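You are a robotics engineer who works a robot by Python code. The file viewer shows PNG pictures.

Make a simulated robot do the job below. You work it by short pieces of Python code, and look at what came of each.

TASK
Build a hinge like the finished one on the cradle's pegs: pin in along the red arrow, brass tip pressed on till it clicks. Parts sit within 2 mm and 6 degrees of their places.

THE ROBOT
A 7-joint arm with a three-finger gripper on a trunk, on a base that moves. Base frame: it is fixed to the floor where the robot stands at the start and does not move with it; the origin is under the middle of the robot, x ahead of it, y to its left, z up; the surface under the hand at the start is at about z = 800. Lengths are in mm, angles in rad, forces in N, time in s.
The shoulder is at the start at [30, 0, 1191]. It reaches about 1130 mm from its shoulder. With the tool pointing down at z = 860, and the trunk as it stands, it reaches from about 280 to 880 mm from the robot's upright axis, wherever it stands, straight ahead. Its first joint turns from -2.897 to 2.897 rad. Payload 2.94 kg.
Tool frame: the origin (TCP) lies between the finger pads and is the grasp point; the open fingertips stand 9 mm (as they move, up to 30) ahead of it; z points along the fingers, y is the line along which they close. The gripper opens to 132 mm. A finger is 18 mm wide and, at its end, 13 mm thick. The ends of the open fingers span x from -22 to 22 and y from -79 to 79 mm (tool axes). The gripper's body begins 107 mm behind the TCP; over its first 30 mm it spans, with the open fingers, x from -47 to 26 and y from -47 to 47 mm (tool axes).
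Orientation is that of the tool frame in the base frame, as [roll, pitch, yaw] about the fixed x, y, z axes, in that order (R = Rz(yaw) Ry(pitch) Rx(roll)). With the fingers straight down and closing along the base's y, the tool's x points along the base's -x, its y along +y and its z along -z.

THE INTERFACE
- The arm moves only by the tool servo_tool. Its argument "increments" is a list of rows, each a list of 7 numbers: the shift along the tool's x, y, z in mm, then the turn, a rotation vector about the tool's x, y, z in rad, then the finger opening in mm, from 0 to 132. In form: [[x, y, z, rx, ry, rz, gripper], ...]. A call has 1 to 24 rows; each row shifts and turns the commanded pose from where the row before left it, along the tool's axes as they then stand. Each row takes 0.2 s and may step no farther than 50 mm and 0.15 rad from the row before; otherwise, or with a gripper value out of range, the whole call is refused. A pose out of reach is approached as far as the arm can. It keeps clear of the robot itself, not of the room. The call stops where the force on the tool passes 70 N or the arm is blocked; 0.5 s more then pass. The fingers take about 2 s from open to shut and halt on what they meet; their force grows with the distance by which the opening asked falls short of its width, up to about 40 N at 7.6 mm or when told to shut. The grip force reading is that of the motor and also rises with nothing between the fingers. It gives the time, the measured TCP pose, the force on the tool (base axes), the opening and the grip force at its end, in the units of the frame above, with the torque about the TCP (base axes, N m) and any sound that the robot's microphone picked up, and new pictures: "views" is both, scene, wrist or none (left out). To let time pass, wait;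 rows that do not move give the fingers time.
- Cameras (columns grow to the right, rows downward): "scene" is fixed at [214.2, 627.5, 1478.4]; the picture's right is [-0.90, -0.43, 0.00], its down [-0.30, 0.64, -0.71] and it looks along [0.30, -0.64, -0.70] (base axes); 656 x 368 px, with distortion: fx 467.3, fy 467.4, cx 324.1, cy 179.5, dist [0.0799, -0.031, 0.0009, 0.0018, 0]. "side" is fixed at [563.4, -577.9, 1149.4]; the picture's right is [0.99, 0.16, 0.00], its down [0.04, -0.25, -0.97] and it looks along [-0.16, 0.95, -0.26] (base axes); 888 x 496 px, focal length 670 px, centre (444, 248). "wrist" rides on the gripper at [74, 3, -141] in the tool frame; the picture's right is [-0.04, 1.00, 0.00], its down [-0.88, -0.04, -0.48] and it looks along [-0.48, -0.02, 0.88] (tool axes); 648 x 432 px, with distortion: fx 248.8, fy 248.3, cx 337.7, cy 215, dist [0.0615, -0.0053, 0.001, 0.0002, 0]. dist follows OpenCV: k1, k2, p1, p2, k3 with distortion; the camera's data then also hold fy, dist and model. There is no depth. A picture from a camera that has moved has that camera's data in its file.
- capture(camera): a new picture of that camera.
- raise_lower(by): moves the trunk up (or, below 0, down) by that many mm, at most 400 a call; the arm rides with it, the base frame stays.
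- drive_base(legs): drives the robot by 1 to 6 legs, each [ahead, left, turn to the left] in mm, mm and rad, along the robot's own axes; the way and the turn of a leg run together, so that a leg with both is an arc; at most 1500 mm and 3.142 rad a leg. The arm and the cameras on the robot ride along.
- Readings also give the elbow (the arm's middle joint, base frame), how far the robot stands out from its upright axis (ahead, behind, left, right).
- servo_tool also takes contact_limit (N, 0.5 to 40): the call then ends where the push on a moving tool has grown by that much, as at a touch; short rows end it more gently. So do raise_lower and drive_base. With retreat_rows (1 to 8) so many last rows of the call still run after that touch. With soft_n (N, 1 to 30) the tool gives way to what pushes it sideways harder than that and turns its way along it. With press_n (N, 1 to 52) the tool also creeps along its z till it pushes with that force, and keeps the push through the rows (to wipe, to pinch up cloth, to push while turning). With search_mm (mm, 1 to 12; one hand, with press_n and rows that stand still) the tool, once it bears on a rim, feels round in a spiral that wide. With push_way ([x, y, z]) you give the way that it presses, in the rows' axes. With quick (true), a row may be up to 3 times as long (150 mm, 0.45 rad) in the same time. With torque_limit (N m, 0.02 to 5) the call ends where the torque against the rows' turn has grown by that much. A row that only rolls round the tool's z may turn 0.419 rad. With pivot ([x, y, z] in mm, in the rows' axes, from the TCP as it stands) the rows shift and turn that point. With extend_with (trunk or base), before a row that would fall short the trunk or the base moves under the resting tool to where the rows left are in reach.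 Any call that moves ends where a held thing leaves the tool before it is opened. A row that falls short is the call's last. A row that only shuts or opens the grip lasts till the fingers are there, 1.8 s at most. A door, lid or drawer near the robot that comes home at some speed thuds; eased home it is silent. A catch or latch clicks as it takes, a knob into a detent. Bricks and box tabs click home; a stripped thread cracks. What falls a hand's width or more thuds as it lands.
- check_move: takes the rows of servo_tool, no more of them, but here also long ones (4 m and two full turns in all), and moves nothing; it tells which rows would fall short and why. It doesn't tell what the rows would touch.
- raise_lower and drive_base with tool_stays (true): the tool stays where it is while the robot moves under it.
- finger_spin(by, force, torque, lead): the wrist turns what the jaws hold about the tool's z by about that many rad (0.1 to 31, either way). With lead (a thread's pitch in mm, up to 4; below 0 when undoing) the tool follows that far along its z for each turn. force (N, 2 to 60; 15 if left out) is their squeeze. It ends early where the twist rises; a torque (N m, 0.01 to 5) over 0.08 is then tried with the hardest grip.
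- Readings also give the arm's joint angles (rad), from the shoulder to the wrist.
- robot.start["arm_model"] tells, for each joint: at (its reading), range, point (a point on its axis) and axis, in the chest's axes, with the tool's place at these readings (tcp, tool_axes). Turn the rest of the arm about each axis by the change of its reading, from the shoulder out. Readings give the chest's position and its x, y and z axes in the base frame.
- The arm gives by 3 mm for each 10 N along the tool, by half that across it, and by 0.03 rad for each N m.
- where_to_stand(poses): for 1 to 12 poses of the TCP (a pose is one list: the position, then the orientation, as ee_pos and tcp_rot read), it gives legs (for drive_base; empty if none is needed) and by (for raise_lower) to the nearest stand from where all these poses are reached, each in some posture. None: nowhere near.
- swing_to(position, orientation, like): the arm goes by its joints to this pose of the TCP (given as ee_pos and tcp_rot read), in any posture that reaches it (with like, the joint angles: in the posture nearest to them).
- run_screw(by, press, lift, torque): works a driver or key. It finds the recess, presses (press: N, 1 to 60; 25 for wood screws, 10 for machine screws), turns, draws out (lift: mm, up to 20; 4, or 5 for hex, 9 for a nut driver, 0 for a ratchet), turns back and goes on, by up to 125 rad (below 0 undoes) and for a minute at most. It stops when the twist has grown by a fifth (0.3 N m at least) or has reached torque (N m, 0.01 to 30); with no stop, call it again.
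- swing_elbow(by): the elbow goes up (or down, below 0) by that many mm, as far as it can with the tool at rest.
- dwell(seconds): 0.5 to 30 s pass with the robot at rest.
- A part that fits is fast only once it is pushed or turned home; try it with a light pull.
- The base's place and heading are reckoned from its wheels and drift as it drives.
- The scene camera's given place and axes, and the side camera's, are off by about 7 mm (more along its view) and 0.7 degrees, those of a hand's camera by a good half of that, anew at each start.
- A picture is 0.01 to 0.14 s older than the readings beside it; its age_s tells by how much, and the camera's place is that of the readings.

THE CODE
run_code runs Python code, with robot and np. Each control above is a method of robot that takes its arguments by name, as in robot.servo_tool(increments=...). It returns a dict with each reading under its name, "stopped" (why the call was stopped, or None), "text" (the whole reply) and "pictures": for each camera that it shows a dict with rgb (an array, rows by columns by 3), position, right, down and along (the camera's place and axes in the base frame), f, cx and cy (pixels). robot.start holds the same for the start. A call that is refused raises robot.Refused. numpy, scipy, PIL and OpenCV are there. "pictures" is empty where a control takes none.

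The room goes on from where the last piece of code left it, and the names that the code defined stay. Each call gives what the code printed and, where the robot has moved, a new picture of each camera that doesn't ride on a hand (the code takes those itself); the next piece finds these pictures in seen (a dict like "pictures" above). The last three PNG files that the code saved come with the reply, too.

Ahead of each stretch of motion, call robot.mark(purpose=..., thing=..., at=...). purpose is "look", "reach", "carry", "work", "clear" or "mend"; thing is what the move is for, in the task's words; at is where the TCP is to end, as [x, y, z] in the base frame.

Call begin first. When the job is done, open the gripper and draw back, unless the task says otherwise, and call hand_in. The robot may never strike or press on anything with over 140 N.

Request:
begin()

```text
The code runs in /workdir/runs/start0.
time: 0.0
ee_pos: [451.8, -114.2, 1131.1]
tcp_rot: [-3.141, -0.002, 3.141]
wrist_force: [0.4, -0.6, 0.7]
ft_torque: [-0.01, 0.01, 0.0]
finger_gap: 132.2
grip_force: 0.1
joint angles: [0.267, -0.101, 0.38, 1.941, 0.0, 0.92, -0.267]
elbow: [107.9, -22.5, 1618.5]
trunk travel left (down, up): [-255.0, 285.0]
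robot x, y, heading: [1.2, 1.2, -0.002]
stands out: [511.0, 270.0, 274.0, 270.0]
chest position: [3.1, 1.0, 1189.6]
chest axes: [[1.0, 0.0, -0.003], [0.0, 1.0, -0.0003], [0.003, 0.0003, 1.0]]
at 0 s; pictures: scene, side
```

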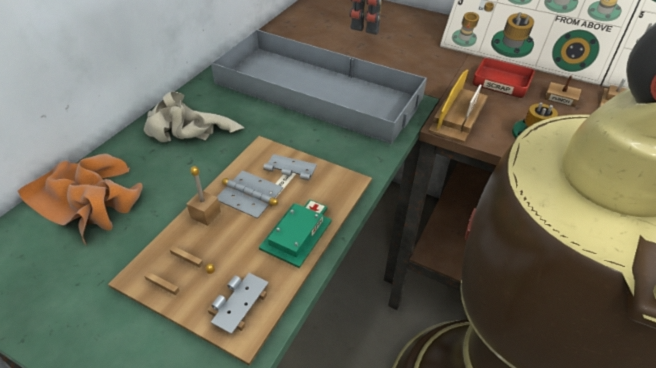

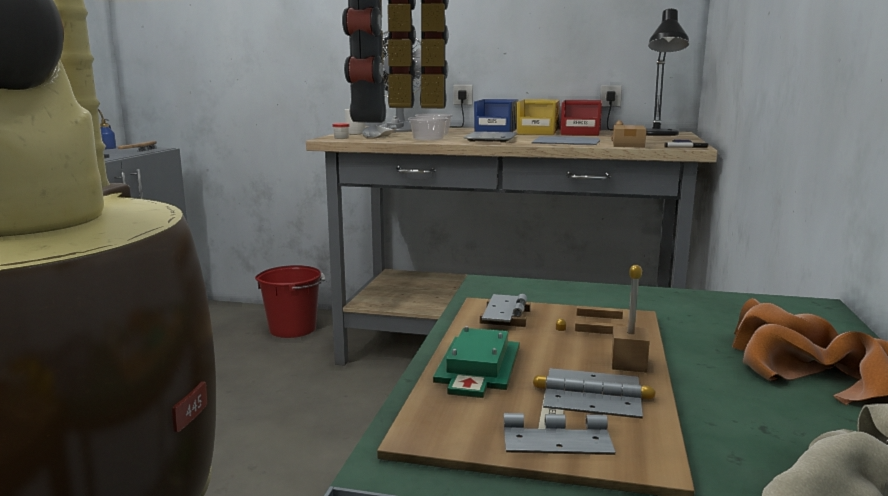

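```python
import cv2, json
from PIL import Image
print({k:(v if k not in('pictures',) else list(v)) for k,v in robot.start.items()})
P={}
for c in ['scene','side','wrist']:
    r=robot.capture(camera=c)
    P[c]=r['pictures'][c]
    print(c,{k:v for k,v in P[c].items() if k!='rgb'})
def crop(p,box,s,name):
    im=Image.fromarray(p['rgb'] if isinstance(p,dict) else p).crop(box)
    im=im.resize((im.width*s,im.height*s),Image.LANCZOS); im.save(name)
crop(P['scene'],(100,120,380,368),4,'a.png')
crop(P['side'],(370,250,710,496),4,'b.png')
crop(P['wrist'],(0,0,648,432),2,'c.png')
```

```text
{'stopped': None, 'text': 'time: 0.0\nee_pos: [451.8, -114.2, 1131.1]\ntcp_rot: [-3.141, -0.002, 3.141]\nwrist_force: [0.4, -0.6, 0.7]\nft_torque: [-0.01, 0.01, 0.0]\nfinger_gap: 132.2\ngrip_force: 0.1\njoint angles: [0.267, -0.101, 0.38, 1.941, 0.0, 0.92, -0.267]\nelbow: [107.9, -22.5, 1618.5]\ntrunk travel left (down, up): [-255.0, 285.0]\nrobot x, y, heading: [1.2, 1.2, -0.002]\nstands out: [511.0, 270.0, 274.0, 270.0]\nchest position: [3.1, 1.0, 1189.6]\nchest axes: [[1.0, 0.0, -0.003], [0.0, 1.0, -0.0003], [0.003, 0.0003, 1.0]]', 'time': 0.0, 'ee_pos': [451.8, -114.2, 1131.1], 'tcp_rot': [-3.141, -0.002, 3.141], 'wrist_force': [0.4, -0.6, 0.7], 'ft_torque': [-0.01, 0.01, 0.0], 'finger_gap': 132.2, 'grip_force': 0.1, 'joint angles': [0.267, -0.101, 0.38, 1.941, 0.0, 0.92, -0.267], 'elbow': [107.9, -22.5, 1618.5], 'trunk travel left (down, up)': [-255.0, 285.0], 'robot x, y, heading': [1.2, 1.2, -0.002], 'stands out': [511.0, 270.0, 274.0, 270.0], 'chest position': [3.1, 1.0, 1189.6], 'chest axes': [[1.0, 0.0, -0.003], [0.0, 1.0, -0.0003], [0.003, 0.0003, 1.0]], 'pictures': ['scene', 'wrist', 'side'], 'arm_model': {'at': [0.26738, -0.10158, 0.38118, 1.94063, 0.00052, 0.91961, -0.26773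], 'range': [[-2.86234, 2.86234], [-1.46608, 2.05949], [-0.45379, 1.65806], [0.03491, 2.56563], [-2.86234, 2.86234], [-2.00713, 2.00713], [-3.00197, 3.00197]], 'point': [[26.9, -0.3, -176.8], [26.4, -0.3, 1.2], [3.9, 5.6, 223.5], [101.3, -21.3, 427.3], [227.1, -55.7, 380.9], [443.3, -114.7, 211.8], [443.6, -114.7, 141.8]], 'axis': [[0.003, 0.0003, -1.0], [0.2642, 0.9645, 0.0011], [0.2642, 0.9645, 0.0011], [0.2642, 0.9645, 0.0011], [0.77, -0.2103, -0.6024], [0.2645, 0.9644, 0.0015], [0.0049, 0.0002, -1.0]], 'slides': [False, False, False, False, False, False, False], 'tcp': [444.6, -114.7, -56.2], 'tool_axes': [[-1.0, -0.0001, -0.0049], [-0.0001, 1.0, 0.0002], [0.0049, 0.0002, -1.0]]}}
scene {'position': array([ 214.2,  627.5, 1478.4]), 'right': array([-0.9048, -0.4258,  0.    ]), 'down': array([-0.3   ,  0.6374, -0.7097]), 'along': array([ 0.3022, -0.6422, -0.7045]), 'f': 467.3, 'cx': 324.1, 'cy': 179.5, 'fy': 467.4, 'dist': array([ 0.0799, -0.031 ,  0.0009,  0.0018,  0.    ]), 'model': 'radial', 'age_s': 0.082}
side {'position': array([ 563.4, -577.9, 1149.4]), 'right': array([0.9868, 0.1621, 0.    ]), 'down': array([ 0.0417, -0.2539, -0.9663]), 'along': array([-0.1567,  0.9536, -0.2573]), 'f': 670.5, 'cx': 444.0, 'cy': 248.0, 'age_s': 0.078}
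wrist {'position': array([ 377.6, -110.3, 1270.1]), 'right': array([ 0.043 ,  0.9991, -0.0013]), 'down': array([ 0.879 , -0.0372,  0.4753]), 'along': array([ 0.4749, -0.0216, -0.8798]), 'f': 248.8, 'cx': 337.7, 'cy': 215.0, 'fy': 248.3, 'dist': array([ 0.0615, -0.0053,  0.001 ,  0.0002,  0.    ]), 'model': 'radial', 'age_s': 0.105}
at 0 s; pictures: a.png, b.png, c.png
```

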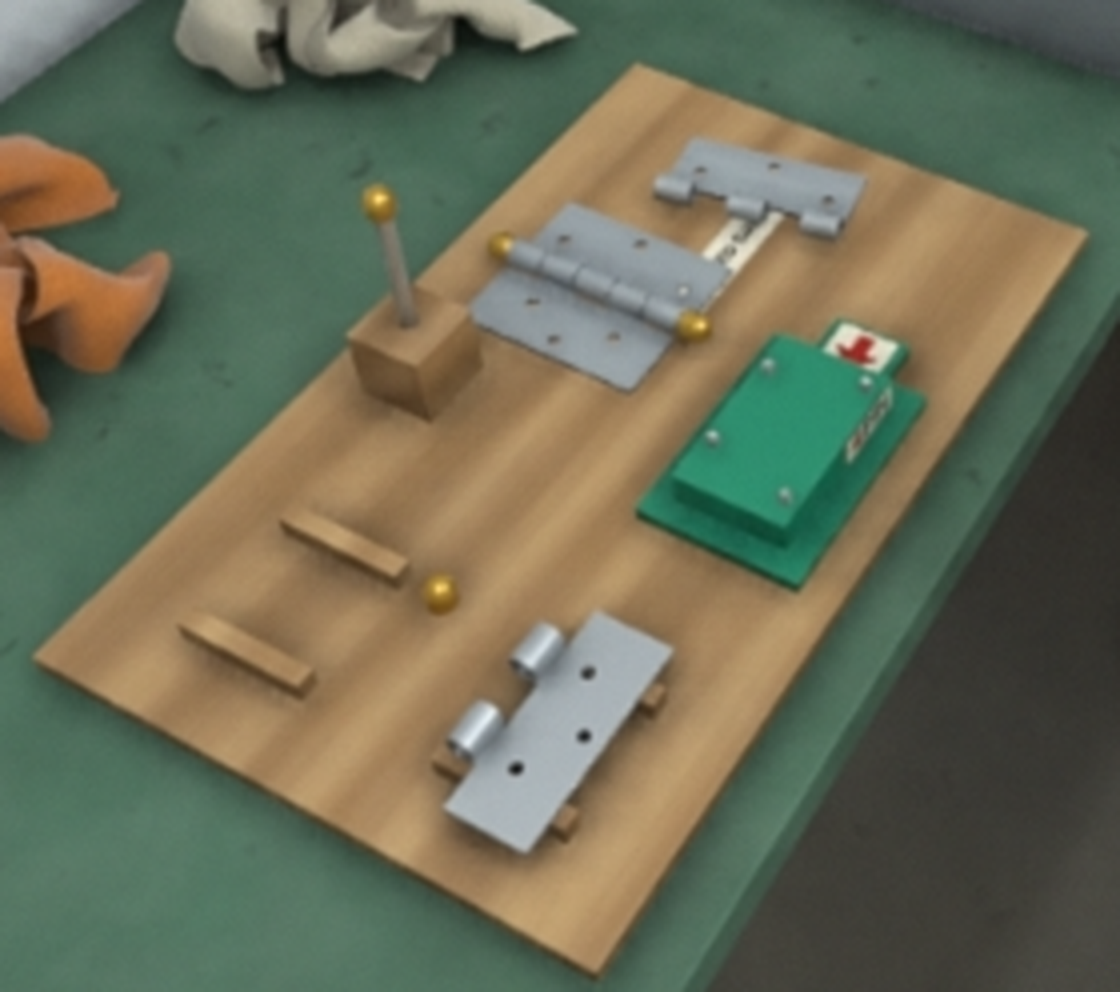

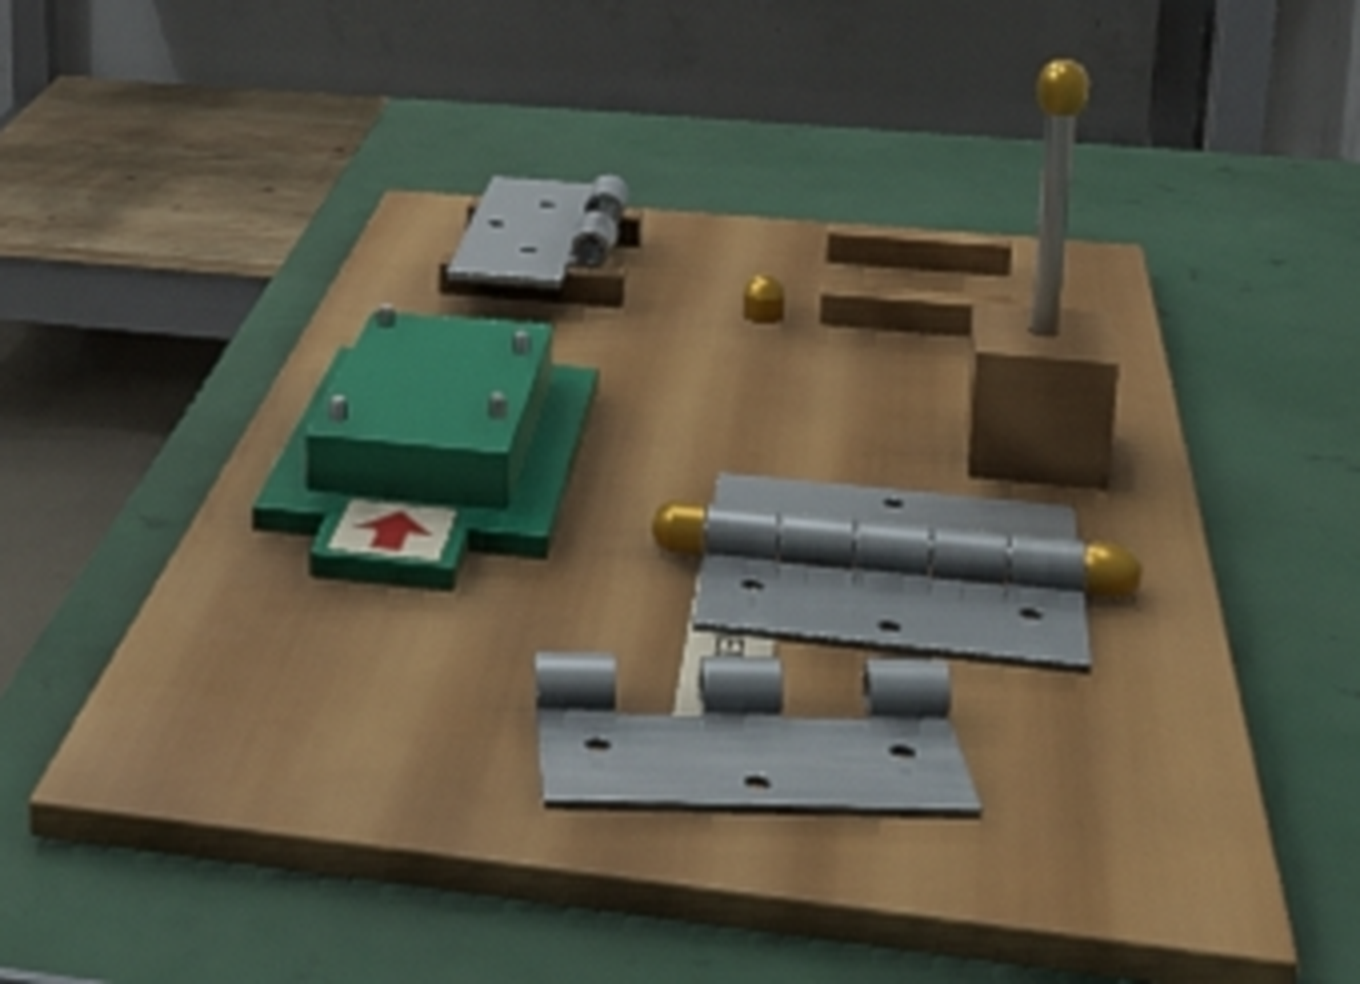

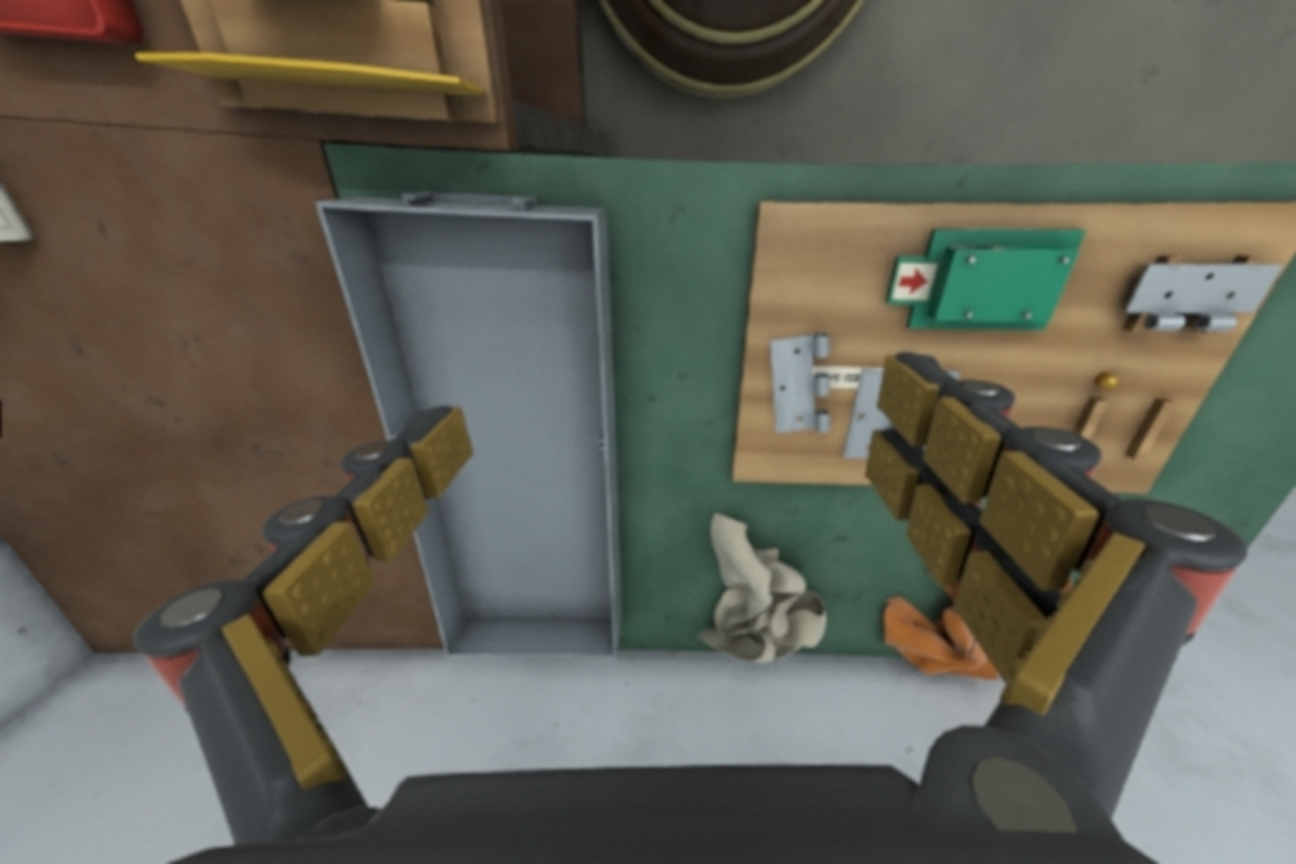

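```python
from PIL import ImageDraw
from scipy.spatial.transform import Rotation as Rot
from scipy.optimize import least_squares
def gcrop(p,box,s,name,step=10,pts=None,gain=1.0,lines=None):
    a=p['rgb'] if isinstance(p,dict) else p
    if gain!=1: a=np.clip(a.astype(float)*gain,0,255).astype(np.uint8)
    im=Image.fromarray(a).crop(box)
    im=im.resize((im.width*s,im.height*s),Image.BICUBIC)
    d=ImageDraw.Draw(im)
    T=lambda u,v:((u-box[0]+.5)*s,(v-box[1]+.5)*s)
    if step:
        for u in range((box[0]//step+1)*step,box[2],step):
            x=T(u,0)[0]; d.line([(x,0),(x,8)],fill=(255,255,0)); d.text((x+2,8),str(u),fill=(255,255,0))
            for v in range((box[1]//step+1)*step,box[3],step):
                y=T(0,v)[1]; d.point([(x,y),(x+1,y),(x,y+1),(x-1,y),(x,y-1)],fill=(255,255,0))
        for v in range((box[1]//step+1)*step,box[3],step):
            y=T(0,v)[1]; d.line([(0,y),(8,y)],fill=(255,255,0)); d.text((10,y-5),str(v),fill=(255,255,0))
    if pts is not None:
        for q in pts:
            x,y=T(*q); d.ellipse([x-2,y-2,x+2,y+2],outline=(255,0,0))
    if lines is not None:
        for L in lines:
            d.line([T(*q) for q in L],fill=(255,0,255))
    im.save(name)
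def Rcam(p): return np.array([p['right'],p['down'],p['along']],float)
def K(p): return np.array([[p['f'],0,p['cx']],[0,p.get('fy',p['f']),p['cy']],[0,0,1.]])
def D(p): return np.array(p.get('dist',np.zeros(5)),float)
def proj(p,X):
    X=np.atleast_2d(np.array(X,float)); c=(X-p['position'])@Rcam(p).T
    x=c[:,0]/c[:,2]; y=c[:,1]/c[:,2]; k1,k2,p1,p2,k3=D(p); r2=x*x+y*y
    g=1+k1*r2+k2*r2**2+k3*r2**3
    xd=x*g+2*p1*x*y+p2*(r2+2*x*x); yd=y*g+p1*(r2+2*y*y)+2*p2*x*y
    return np.stack([p['f']*xd+p['cx'],p.get('fy',p['f'])*yd+p['cy']],1)
def ray(p,uv):
    n=cv2.undistortPointsIter(np.array([[uv]],float),K(p),D(p),None,None,(3,100,1e-10))[0,0]
    d=np.array([n[0],n[1],1])@Rcam(p); return d/np.linalg.norm(d)
def onz(p,uv,z):
    d=ray(p,uv); return p['position']+d*(z-p['position'][2])/d[2]
def tri(obs):
    A=np.zeros((3,3));b=np.zeros(3)
    for p,uv in obs:
        d=ray(p,uv);M=np.eye(3)-np.outer(d,d);A+=M;b+=M@p['position']
    X=np.linalg.solve(A,b)
    f=lambda X:np.concatenate([proj(p,X)[0]-uv for p,uv in obs])
    r=least_squares(f,X); return r.x,r.fun
np.set_printoptions(precision=2,suppress=True,linewidth=160)
gcrop(P['side'],(420,285,580,405),8,'a.png',gain=1.4)
gcrop(P['side'],(490,355,670,465),8,'b.png',gain=1.4)
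gcrop(P['side'],(545,255,675,380),8,'c.png',gain=1.4)
```

```text
at 0 s; pictures: a.png, b.png, c.png
```

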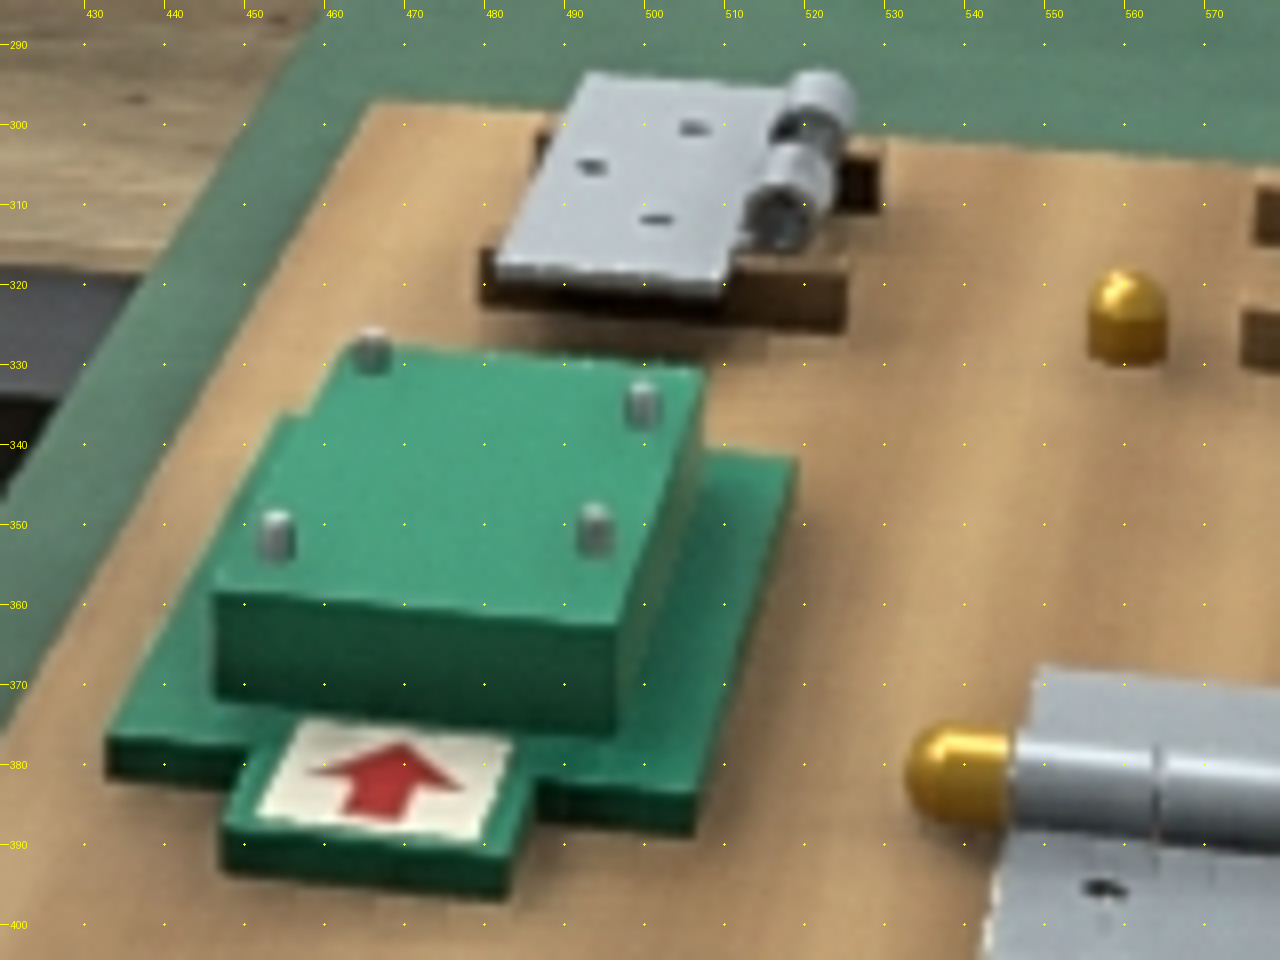

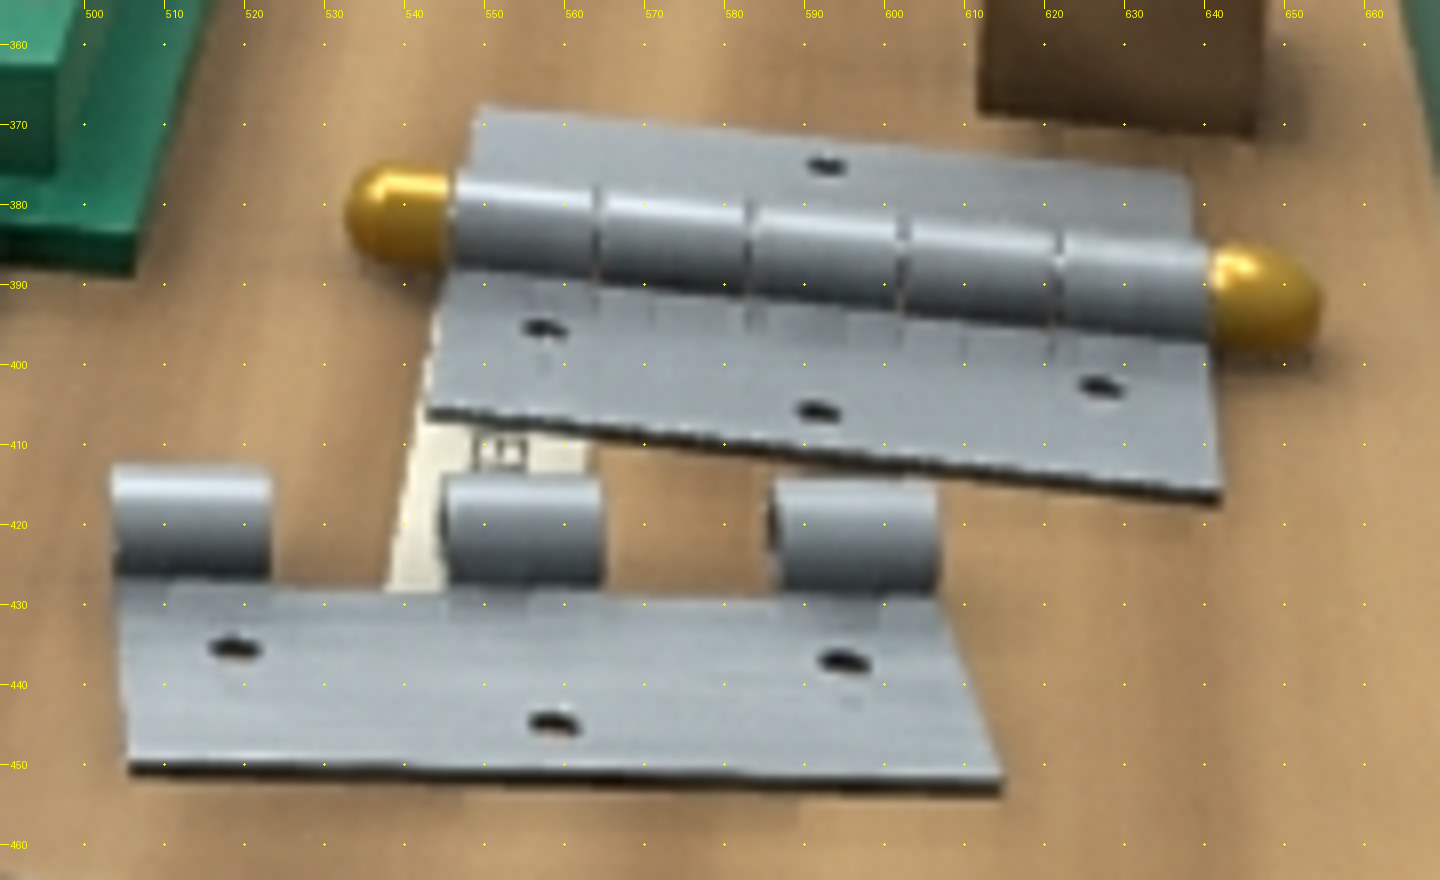

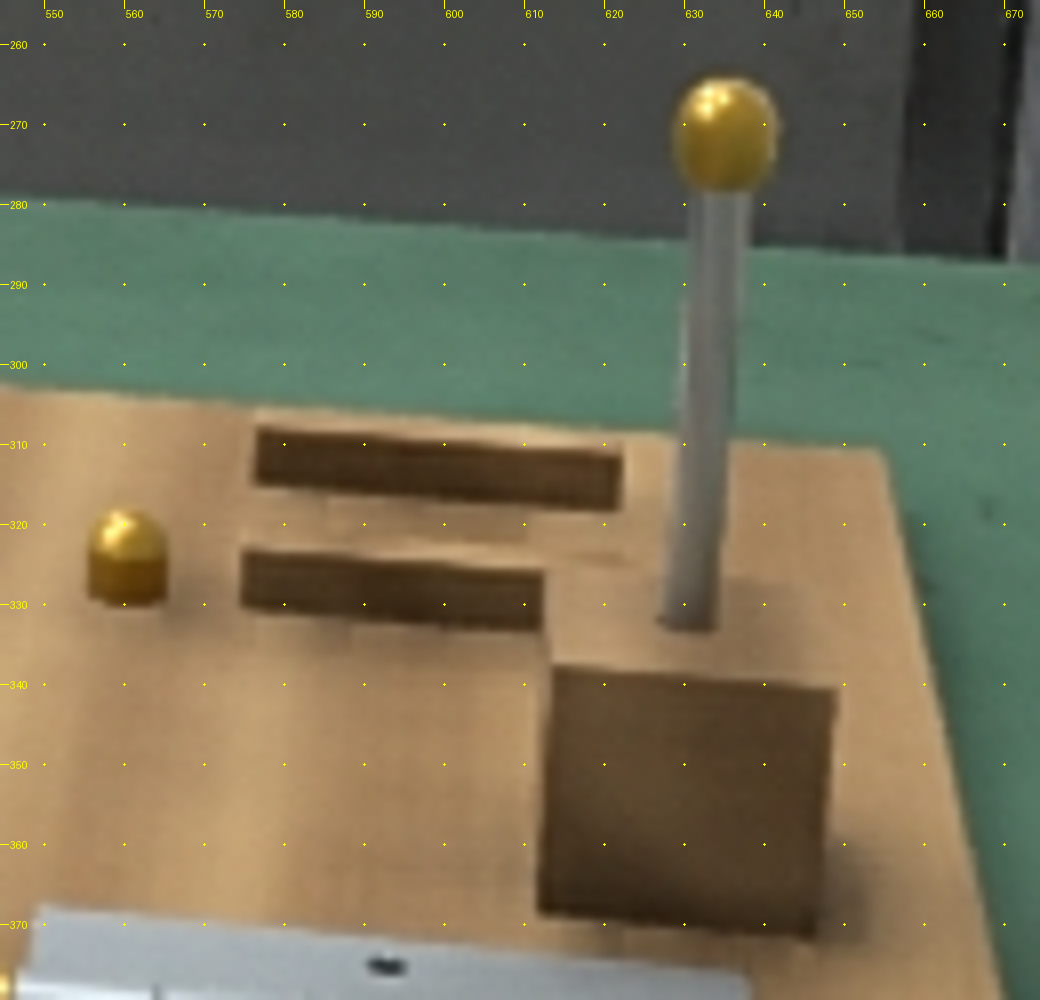

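```python
gcrop(P['scene'],(180,130,380,275),7,'a.png')
gcrop(P['scene'],(100,235,290,368),7,'b.png')
gcrop(P['wrist'],(360,90,648,255),5,'c.png')
```

```text
at 0 s; pictures: a.png, b.png, c.png
```

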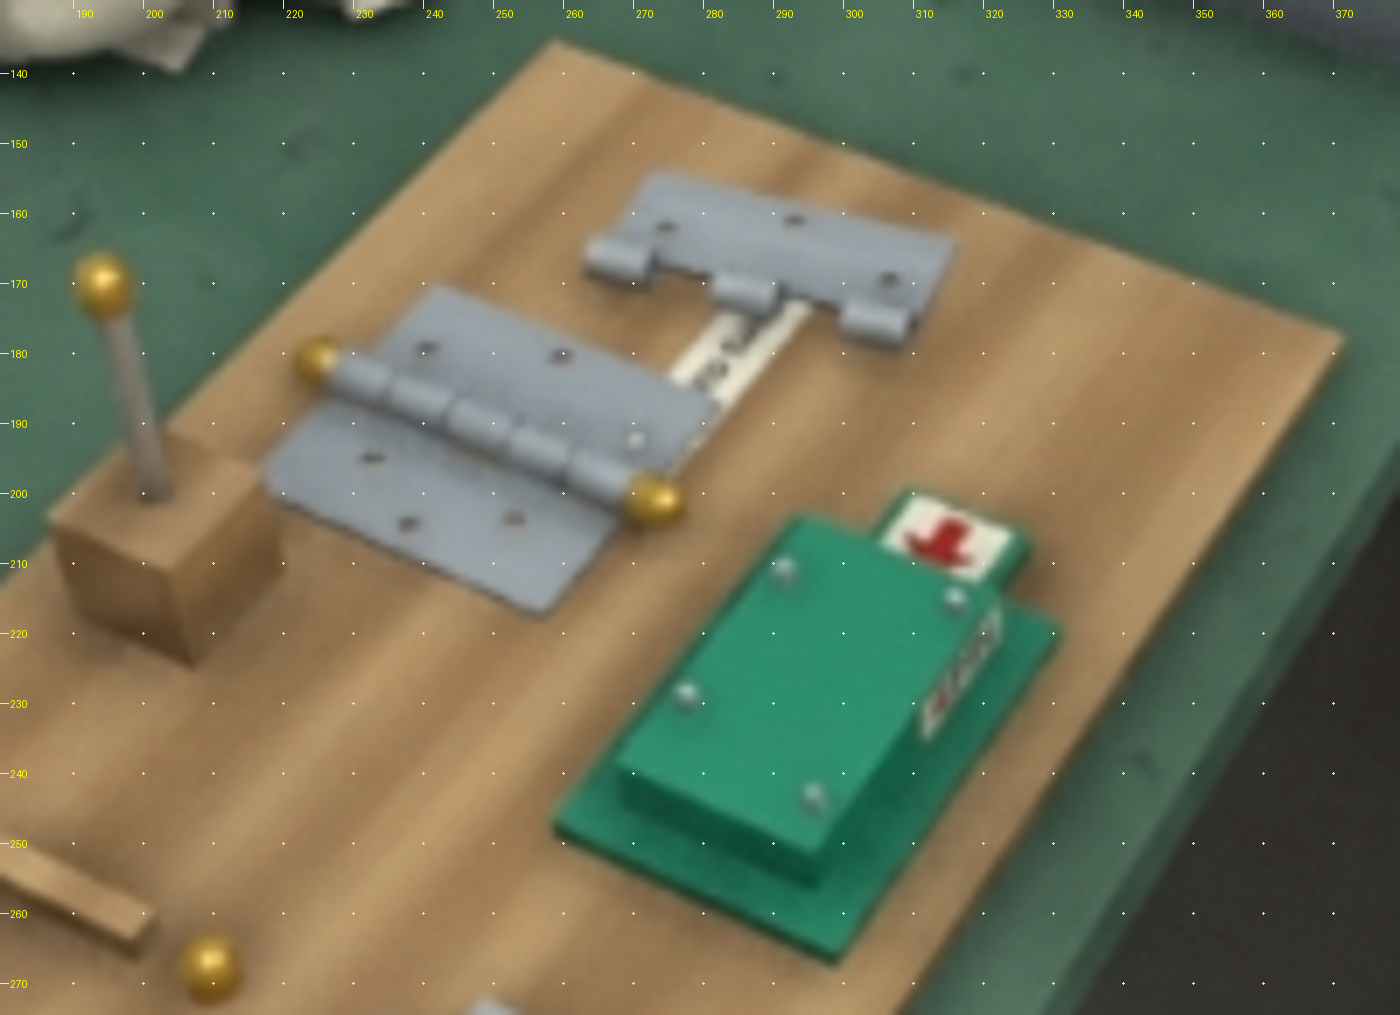

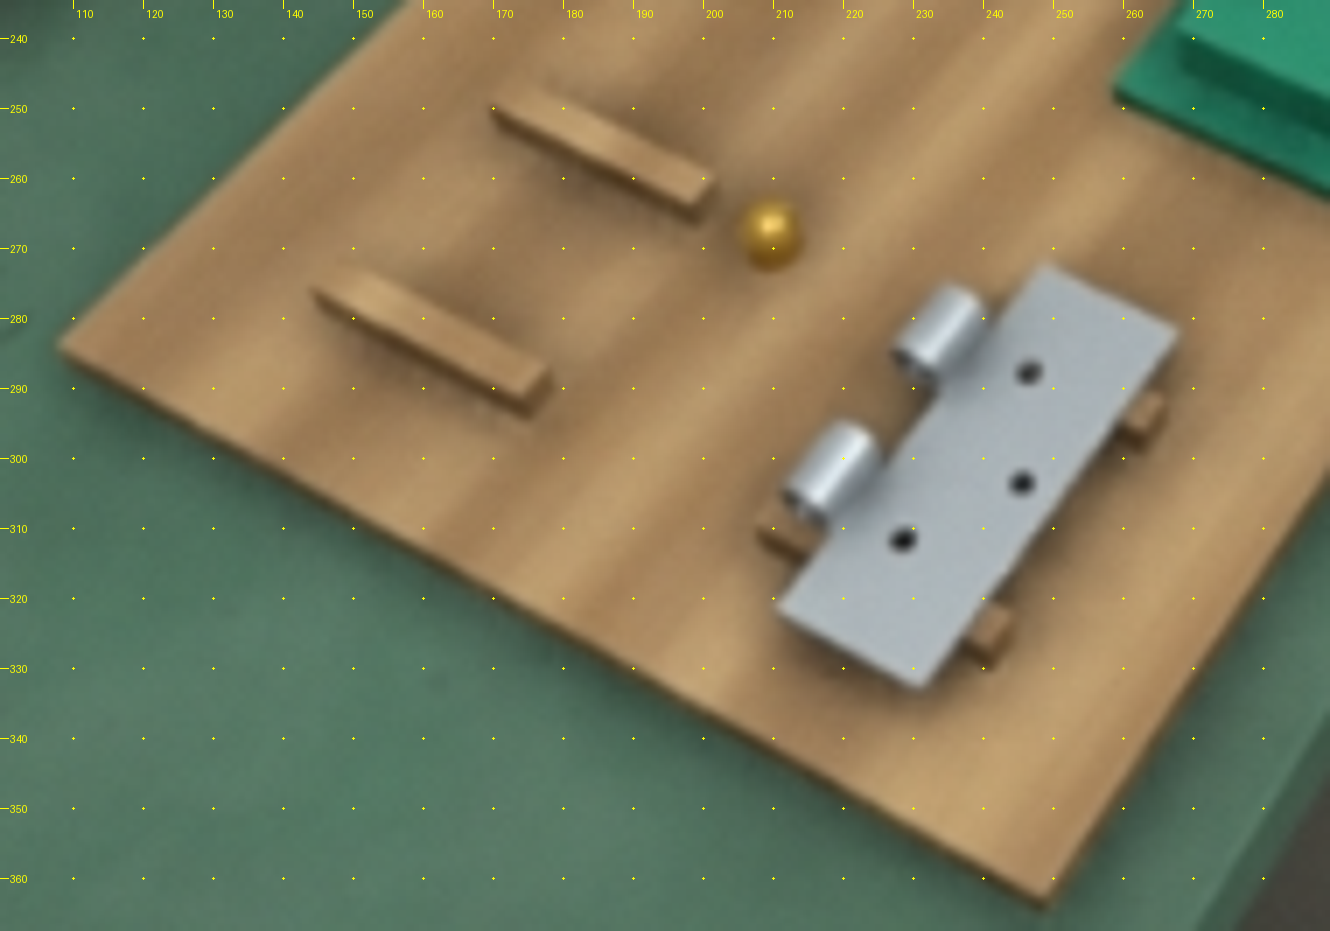

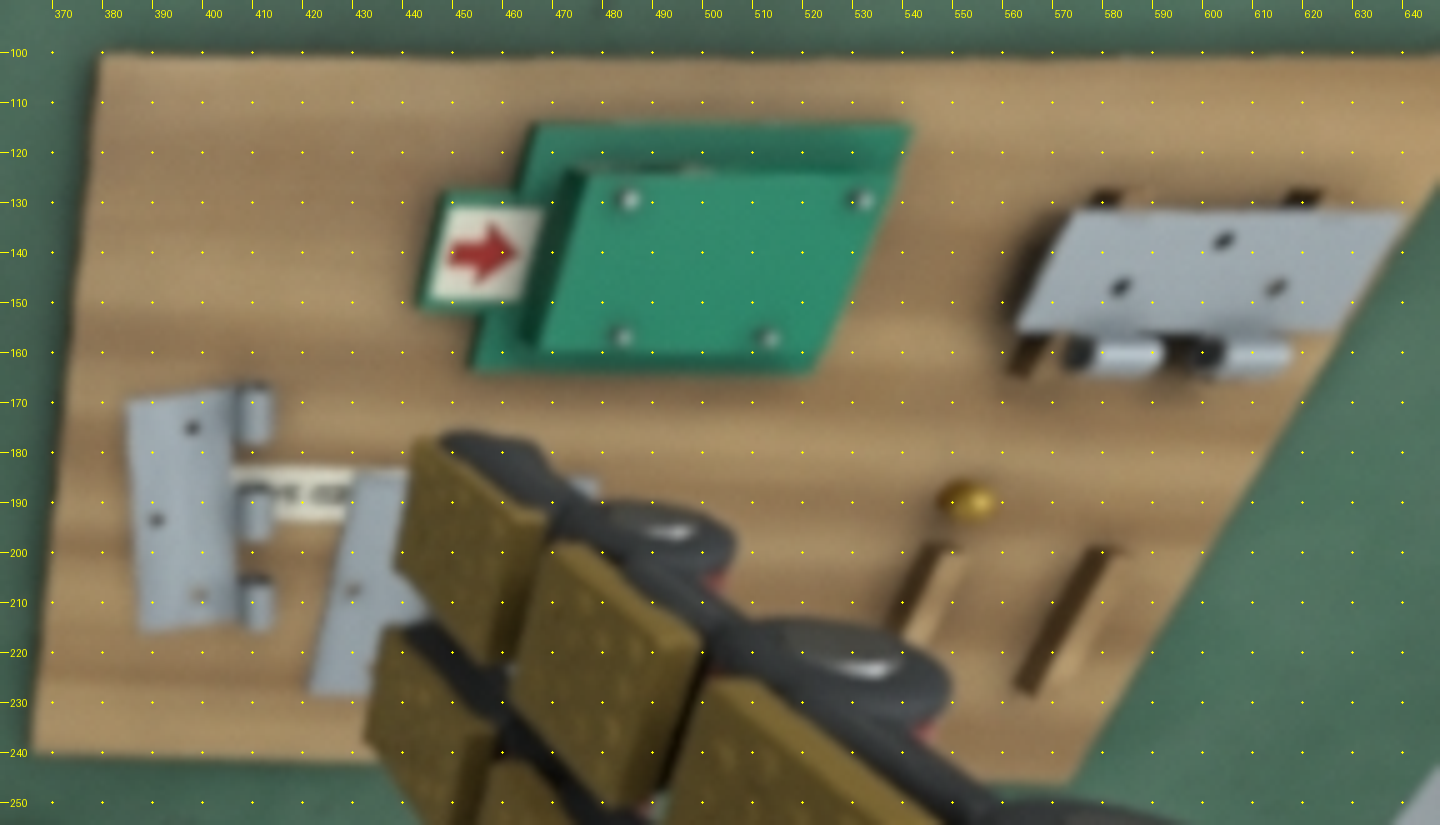

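```python
def C(b0,b1,s): return lambda x,y:(b0+x/s-.5,b1+y/s-.5)
sa,sb,sc,s0=C(420,285,8),C(490,355,8),C(545,255,8),C(370,250,4)
ea,eb,w0=C(180,130,7),C(100,235,7),C(360,90,5)
IM={'side':P['side'],'scene':P['scene'],'w0':P['wrist']}
OBS={}
def add(n,**k): OBS.setdefault(n,{}).update(k)
add('pA1',side=sa(276,518),scene=ea(955,598),w0=w0(631,199))
add('pA2',side=sa(372,340),scene=ea(814,794),w0=w0(866,200))
add('pB1',side=sa(595,512),scene=ea(784,567),w0=w0(625,337))
add('pB2',side=sa(643,389),scene=ea(686,692),w0=w0(771,338))
add('c00',side=sa(214,591),w0=w0(588,173))
add('c10',side=sa(617,624),scene=ea(797,513),w0=w0(538,351))
add('c11',side=sa(705,368),scene=ea(616,763))
add('c01',side=sa(345,343),scene=ea(815,851))
add('b00',side=sa(106,735),scene=ea(1063,624),w0=w0(537,123))
add('b10',side=sa(697,793),w0=w0(473,371))
add('b11',side=sa(797,458),scene=ea(554,820),w0=w0(813,374))
add('b01',side=sa(281,413),scene=ea(836,955),w0=w0(914,124))
add('h1',side=sa(657,219),scene=eb(1029,373),w0=w0(1121,287))
add('h2',side=sa(592,167),scene=eb(1022,483),w0=w0(1224,241))
add('h3',side=sa(694,129),scene=eb(903,540),w0=w0(1276,288))
add('l00',side=sa(497,266),scene=eb(1180,331),w0=w0(1075,211))
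add('l10',side=sa(727,272),scene=eb(1045,262),w0=w0(1015,331))
add('l01',side=sa(588,72),scene=eb(922,688),w0=w0(1409,212))
add('l11',scene=eb(776,606),w0=w0(1338,331))
add('g1',side=sb(235,648),scene=ea(890,279),w0=w0(192,428))
add('g2',side=sb(554,723),scene=ea(795,220),w0=w0(156,520))
add('g3',side=sb(845,661),scene=ea(667,228),w0=w0(199,596))
add('m0',side=sb(129,761),scene=ea(958,238),w0=w0(126,402))
add('m1',side=sb(1002,775),scene=ea(652,170),w0=w0(140,632))
add('B00',side=s0(32,802),scene=ea(1345,338),w0=w0(101,53))
add('B10',side=s0(1297,963),scene=ea(555,39),w0=w0(32,752))
add('B11',side=sc(884,452),scene=eb(57,345),w0=w0(1070,783))
add('B01',side=sa(370,101),scene=eb(1046,902))
add('f1',side=sb(545,328),scene=ea(636,439))
add('f2',side=sb(818,411),scene=ea(561,356),w0=w0(353,590))
add('f3',side=sb(1101,386),scene=ea(428,348))
add('f4',side=sb(826,166),scene=ea(408,523))
add('F00',side=sb(427,407),scene=ea(723,402))
add('F10',side=sb(1222,492),scene=ea(438,282),w0=w0(311,694))
add('F01',side=sb(477,103),scene=ea(543,615))
add('F11',side=sb(1190,175),scene=ea(253,478))
add('head',side=sc(726,135),scene=ea(103,286))
add('pinfoot',side=sc(690,625),scene=ea(153,494))
add('tip',side=sc(128,560),scene=eb(771,236),w0=w0(968,501))
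add('k00',side=sc(553,664),scene=ea(262,468))
def corr(p,d):
    q=dict(p); R=Rcam(p); U,_,Vt=np.linalg.svd(R); R=U@Vt
    q['position']=p['position']+d[:3]@R
    R2=Rot.from_rotvec(d[3:]).as_matrix()@R
    q['right'],q['down'],q['along']=R2; return q
def camkey(i): return i if i in('side','scene') else 'wrist'
DC={k:np.zeros(6) for k in('side','scene','wrist')}
LEVEL=[['B00','B10','B11','B01'],['pA1','pA2','pB1','pB2'],['c00','c10','c11','c01'],['b00','b10','b11','b01']]
def BA(sig=0.4,show=True):
    global DC,X
    names=[n for n in OBS if len(OBS[n])>1]
    wims=[i for i in IM if camkey(i)=='wrist']
    X0=np.array([tri([(corr(IM[i],DC[camkey(i)]),uv) for i,uv in OBS[n].items()])[0] for n in names])
    ks=['side','scene','wrist']; nw=len(wims); o=18+6*nw
    idx={i:[j for j,n in enumerate(names) if i in OBS[n]] for i in IM}
    uvs={i:np.array([OBS[names[j]][i] for j in idx[i]]) for i in IM}
    def f(v):
        Xs=v[o:].reshape(-1,3); r=[]
        for i in IM:
            if not idx[i]: continue
            k=ks.index(camkey(i)); d=v[6*k:6*k+6]
            if i in wims: j=wims.index(i); d=d+v[18+6*j:24+6*j]
            r.append(((proj(corr(IM[i],d),Xs[idx[i]])-uvs[i])/sig).ravel())
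        for k,(a,b) in enumerate([(5,.008),(5,.008),(2.5,.0045)]):
            r.append(v[6*k:6*k+3]/np.array([a,a,1.5*a])); r.append(v[6*k+3:6*k+6]/b)
        w=v[18:o].reshape(-1,6); r.append((w/np.array([.25,.25,.25,.001,.001,.001])).ravel())
        for L in LEVEL:
            z=np.array([Xs[names.index(n),2] for n in L]); r.append((z-z.mean())/0.2)
        return np.concatenate(r)
    s=least_squares(f,np.concatenate([DC[k] for k in ks]+[np.zeros(6*nw),X0.ravel()]),loss='soft_l1',f_scale=1.5,x_scale='jac')
    DC={k:s.x[6*j:6*j+6] for j,k in enumerate(ks)}
    X=dict(zip(names,s.x[o:].reshape(-1,3)))
    for k in ks: print(k,DC[k][:3],np.degrees(DC[k][3:]))
    if show:
        for n in names: print(n,X[n],{i:np.round(proj(corr(IM[i],DC[camkey(i)]),X[n])[0]-uv,1).tolist() for i,uv in OBS[n].items()})
BA()
```

```text
side [-0.99 -1.37 -4.47] [ 0.27 -0.03 -0.18]
scene [-2.27 -5.93 -3.17] [ 0.14 -0.67  0.07]
wrist [ 0.67 -1.3   2.61] [-0.14  0.01  0.4 ]
pA1 [458.85 124.25 837.36] {'side': [0.1, 0.2], 'scene': [-0.0, 0.0], 'w0': [0.0, -0.2]}
pA2 [463.27 196.15 837.27] {'side': [0.0, -0.4], 'scene': [-0.1, -0.1], 'w0': [-0.2, -0.3]}
pB1 [503.98 133.66 837.35] {'side': [0.1, 0.1], 'scene': [0.0, 0.0], 'w0': [0.0, -0.2]}
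pB2 [506.94 181.25 837.32] {'side': [0.1, -0.0], 'scene': [0.1, -0.0], 'w0': [0.0, -0.1]}
c00 [451.54 111.92 831.37] {'side': [-0.1, -0.1], 'w0': [-0.1, 0.1]}
c10 [509.6  109.34 831.4 ] {'side': [0.4, 0.1], 'scene': [1.7, 0.0], 'w0': [0.2, -0.0]}
c11 [514.66 204.88 831.43] {'side': [-0.1, 0.2], 'scene': [-0.1, 0.1]}
c01 [457.36 207.47 831.38] {'side': [-0.1, -0.1], 'scene': [-0.1, -0.1]}
b00 [437.83 101.16 812.92] {'side': [-0.0, 0.1], 'scene': [0.0, -0.0], 'w0': [0.0, -0.0]}
b10 [521.65  96.6  812.89] {'side': [-0.0, -0.1], 'w0': [-0.1, -0.0]}
b11 [528.57 215.67 812.93] {'side': [-0.4, -0.1], 'scene': [-0.4, 0.1], 'w0': [-0.3, 0.0]}
b01 [445.24 220.83 812.89] {'side': [-0.0, 0.1], 'scene': [-0.0, -0.2], 'w0': [0.2, -0.1]}
h1 [500.21 299.16 820.62] {'side': [0.1, 0.0], 'scene': [0.1, -0.0], 'w0': [0.0, -0.2]}
h2 [486.68 324.04 820.58] {'side': [0.2, -0.0], 'scene': [0.1, 0.0], 'w0': [-0.0, -0.2]}
h3 [503.23 347.04 820.58] {'side': [0.2, -0.0], 'scene': [0.0, -0.0], 'w0': [-0.0, -0.3]}
l00 [474.48 274.74 820.01] {'side': [-0.1, -0.2], 'scene': [-0.1, 0.1], 'w0': [-0.2, -0.1]}
l10 [513.59 271.63 821.32] {'side': [-0.3, 0.6], 'scene': [-0.4, -0.5], 'w0': [0.3, -0.1]}
l01 [480.81 374.57 820.69] {'side': [-0.2, 0.2], 'scene': [-0.3, -0.2], 'w0': [0.0, -0.2]}
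l11 [519.11 372.18 821.56] {'scene': [0.0, 0.0], 'w0': [-0.0, -0.1]}
g1 [540.72  -2.73 808.78] {'side': [0.1, -0.0], 'scene': [0.1, 0.1], 'w0': [-0.1, -0.1]}
g2 [578.51 -13.75 808.89] {'side': [0.0, -0.0], 'scene': [0.1, 0.0], 'w0': [0.0, -0.1]}
g3 [612.85   5.81 808.68] {'side': [-0.0, -0.0], 'scene': [-0.3, -0.1], 'w0': [-0.1, -0.2]}
m0 [529.89 -28.25 808.09] {'side': [0.1, -0.0], 'scene': [0.3, 0.2], 'w0': [-0.1, 0.1]}
m1 [629.46 -16.29 808.45] {'side': [0.0, 0.1], 'scene': [0.1, -0.2], 'w0': [0.4, -0.1]}
B00 [410.68 -42.39 804.76] {'side': [-0.3, -0.0], 'scene': [-0.0, -0.3], 'w0': [0.3, 0.4]}
B10 [691.16 -60.7  804.82] {'side': [-0.1, 0.1], 'scene': [-0.2, 0.1], 'w0': [-0.0, 0.1]}
B11 [718.52 379.77 804.8 ] {'side': [-0.1, -0.1], 'scene': [0.0, 0.2], 'w0': [-0.2, 0.1]}
B01 [437.01 397.55 804.81] {'side': [0.2, 0.0], 'scene': [0.1, 0.1]}
f1 [577.52  86.44 808.1 ] {'side': [0.0, -0.0], 'scene': [0.0, 0.0]}
f2 [612.73  67.56 808.84] {'side': [0.1, -0.1], 'scene': [0.1, 0.2], 'w0': [-0.1, 0.0]}
f3 [649.9   80.67 808.54] {'side': [0.0, -0.0], 'scene': [0.1, 0.0]}
f4 [617.58 141.7  808.58] {'side': [0.2, -0.1], 'scene': [0.3, 0.2]}
F00 [562.26  62.66 807.71] {'side': [0.0, -0.0], 'scene': [0.0, 0.0]}
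F10 [662.44  55.97 807.93] {'side': [-0.0, -0.2], 'scene': [-0.2, 0.3], 'w0': [-0.6, -0.1]}
F01 [567.64 154.65 808.64] {'side': [-0.0, 0.0], 'scene': [-0.0, -0.0]}
F11 [668.09 145.47 808.88] {'side': [-0.3, 0.2], 'scene': [-0.7, -0.3]}
head [661.65 187.17 921.46] {'side': [-0.1, 0.1], 'scene': [-0.1, -0.1]}
pinfoot [662.05 187.57 845.29] {'side': [0.1, -0.1], 'scene': [0.2, 0.1]}
tip [581.38 288.   811.11] {'side': [-0.0, 0.0], 'scene': [-0.1, -0.1], 'w0': [0.0, -0.2]}
k00 [640.77 168.11 845.82] {'side': [0.2, -0.1], 'scene': [0.4, 0.2]}
at 0 s; pictures: none, as the robot has not moved
```

```python
def cam(i): return corr(IM[i],DC[camkey(i)])
def Rt(r): return Rot.from_euler('xyz',r['tcp_rot']).as_matrix()
st=robot.start; R0=Rt(st); p0=np.array(st['ee_pos'])
tp=[[x,y,z] for x,y in[(-22,66),(-4,66),(4,66),(22,66),(-9,-66),(9,-66),(-9,-79),(9,-79)] for z in(9,)]
W=p0+np.array(tp)@R0.T
gcrop(P['side'],(330,0,470,135),8,'a.png',gain=1.8,pts=proj(cam('side'),W))
gcrop(P['wrist'],(120,160,560,340),3,'b.png',step=20,gain=1.5,pts=proj(cam('w0'),W))
gcrop(P['side'],(475,287,535,330),20,'c.png',step=5,gain=1.3)
```

```text
at 0 s; pictures: a.png, b.png, c.png
```

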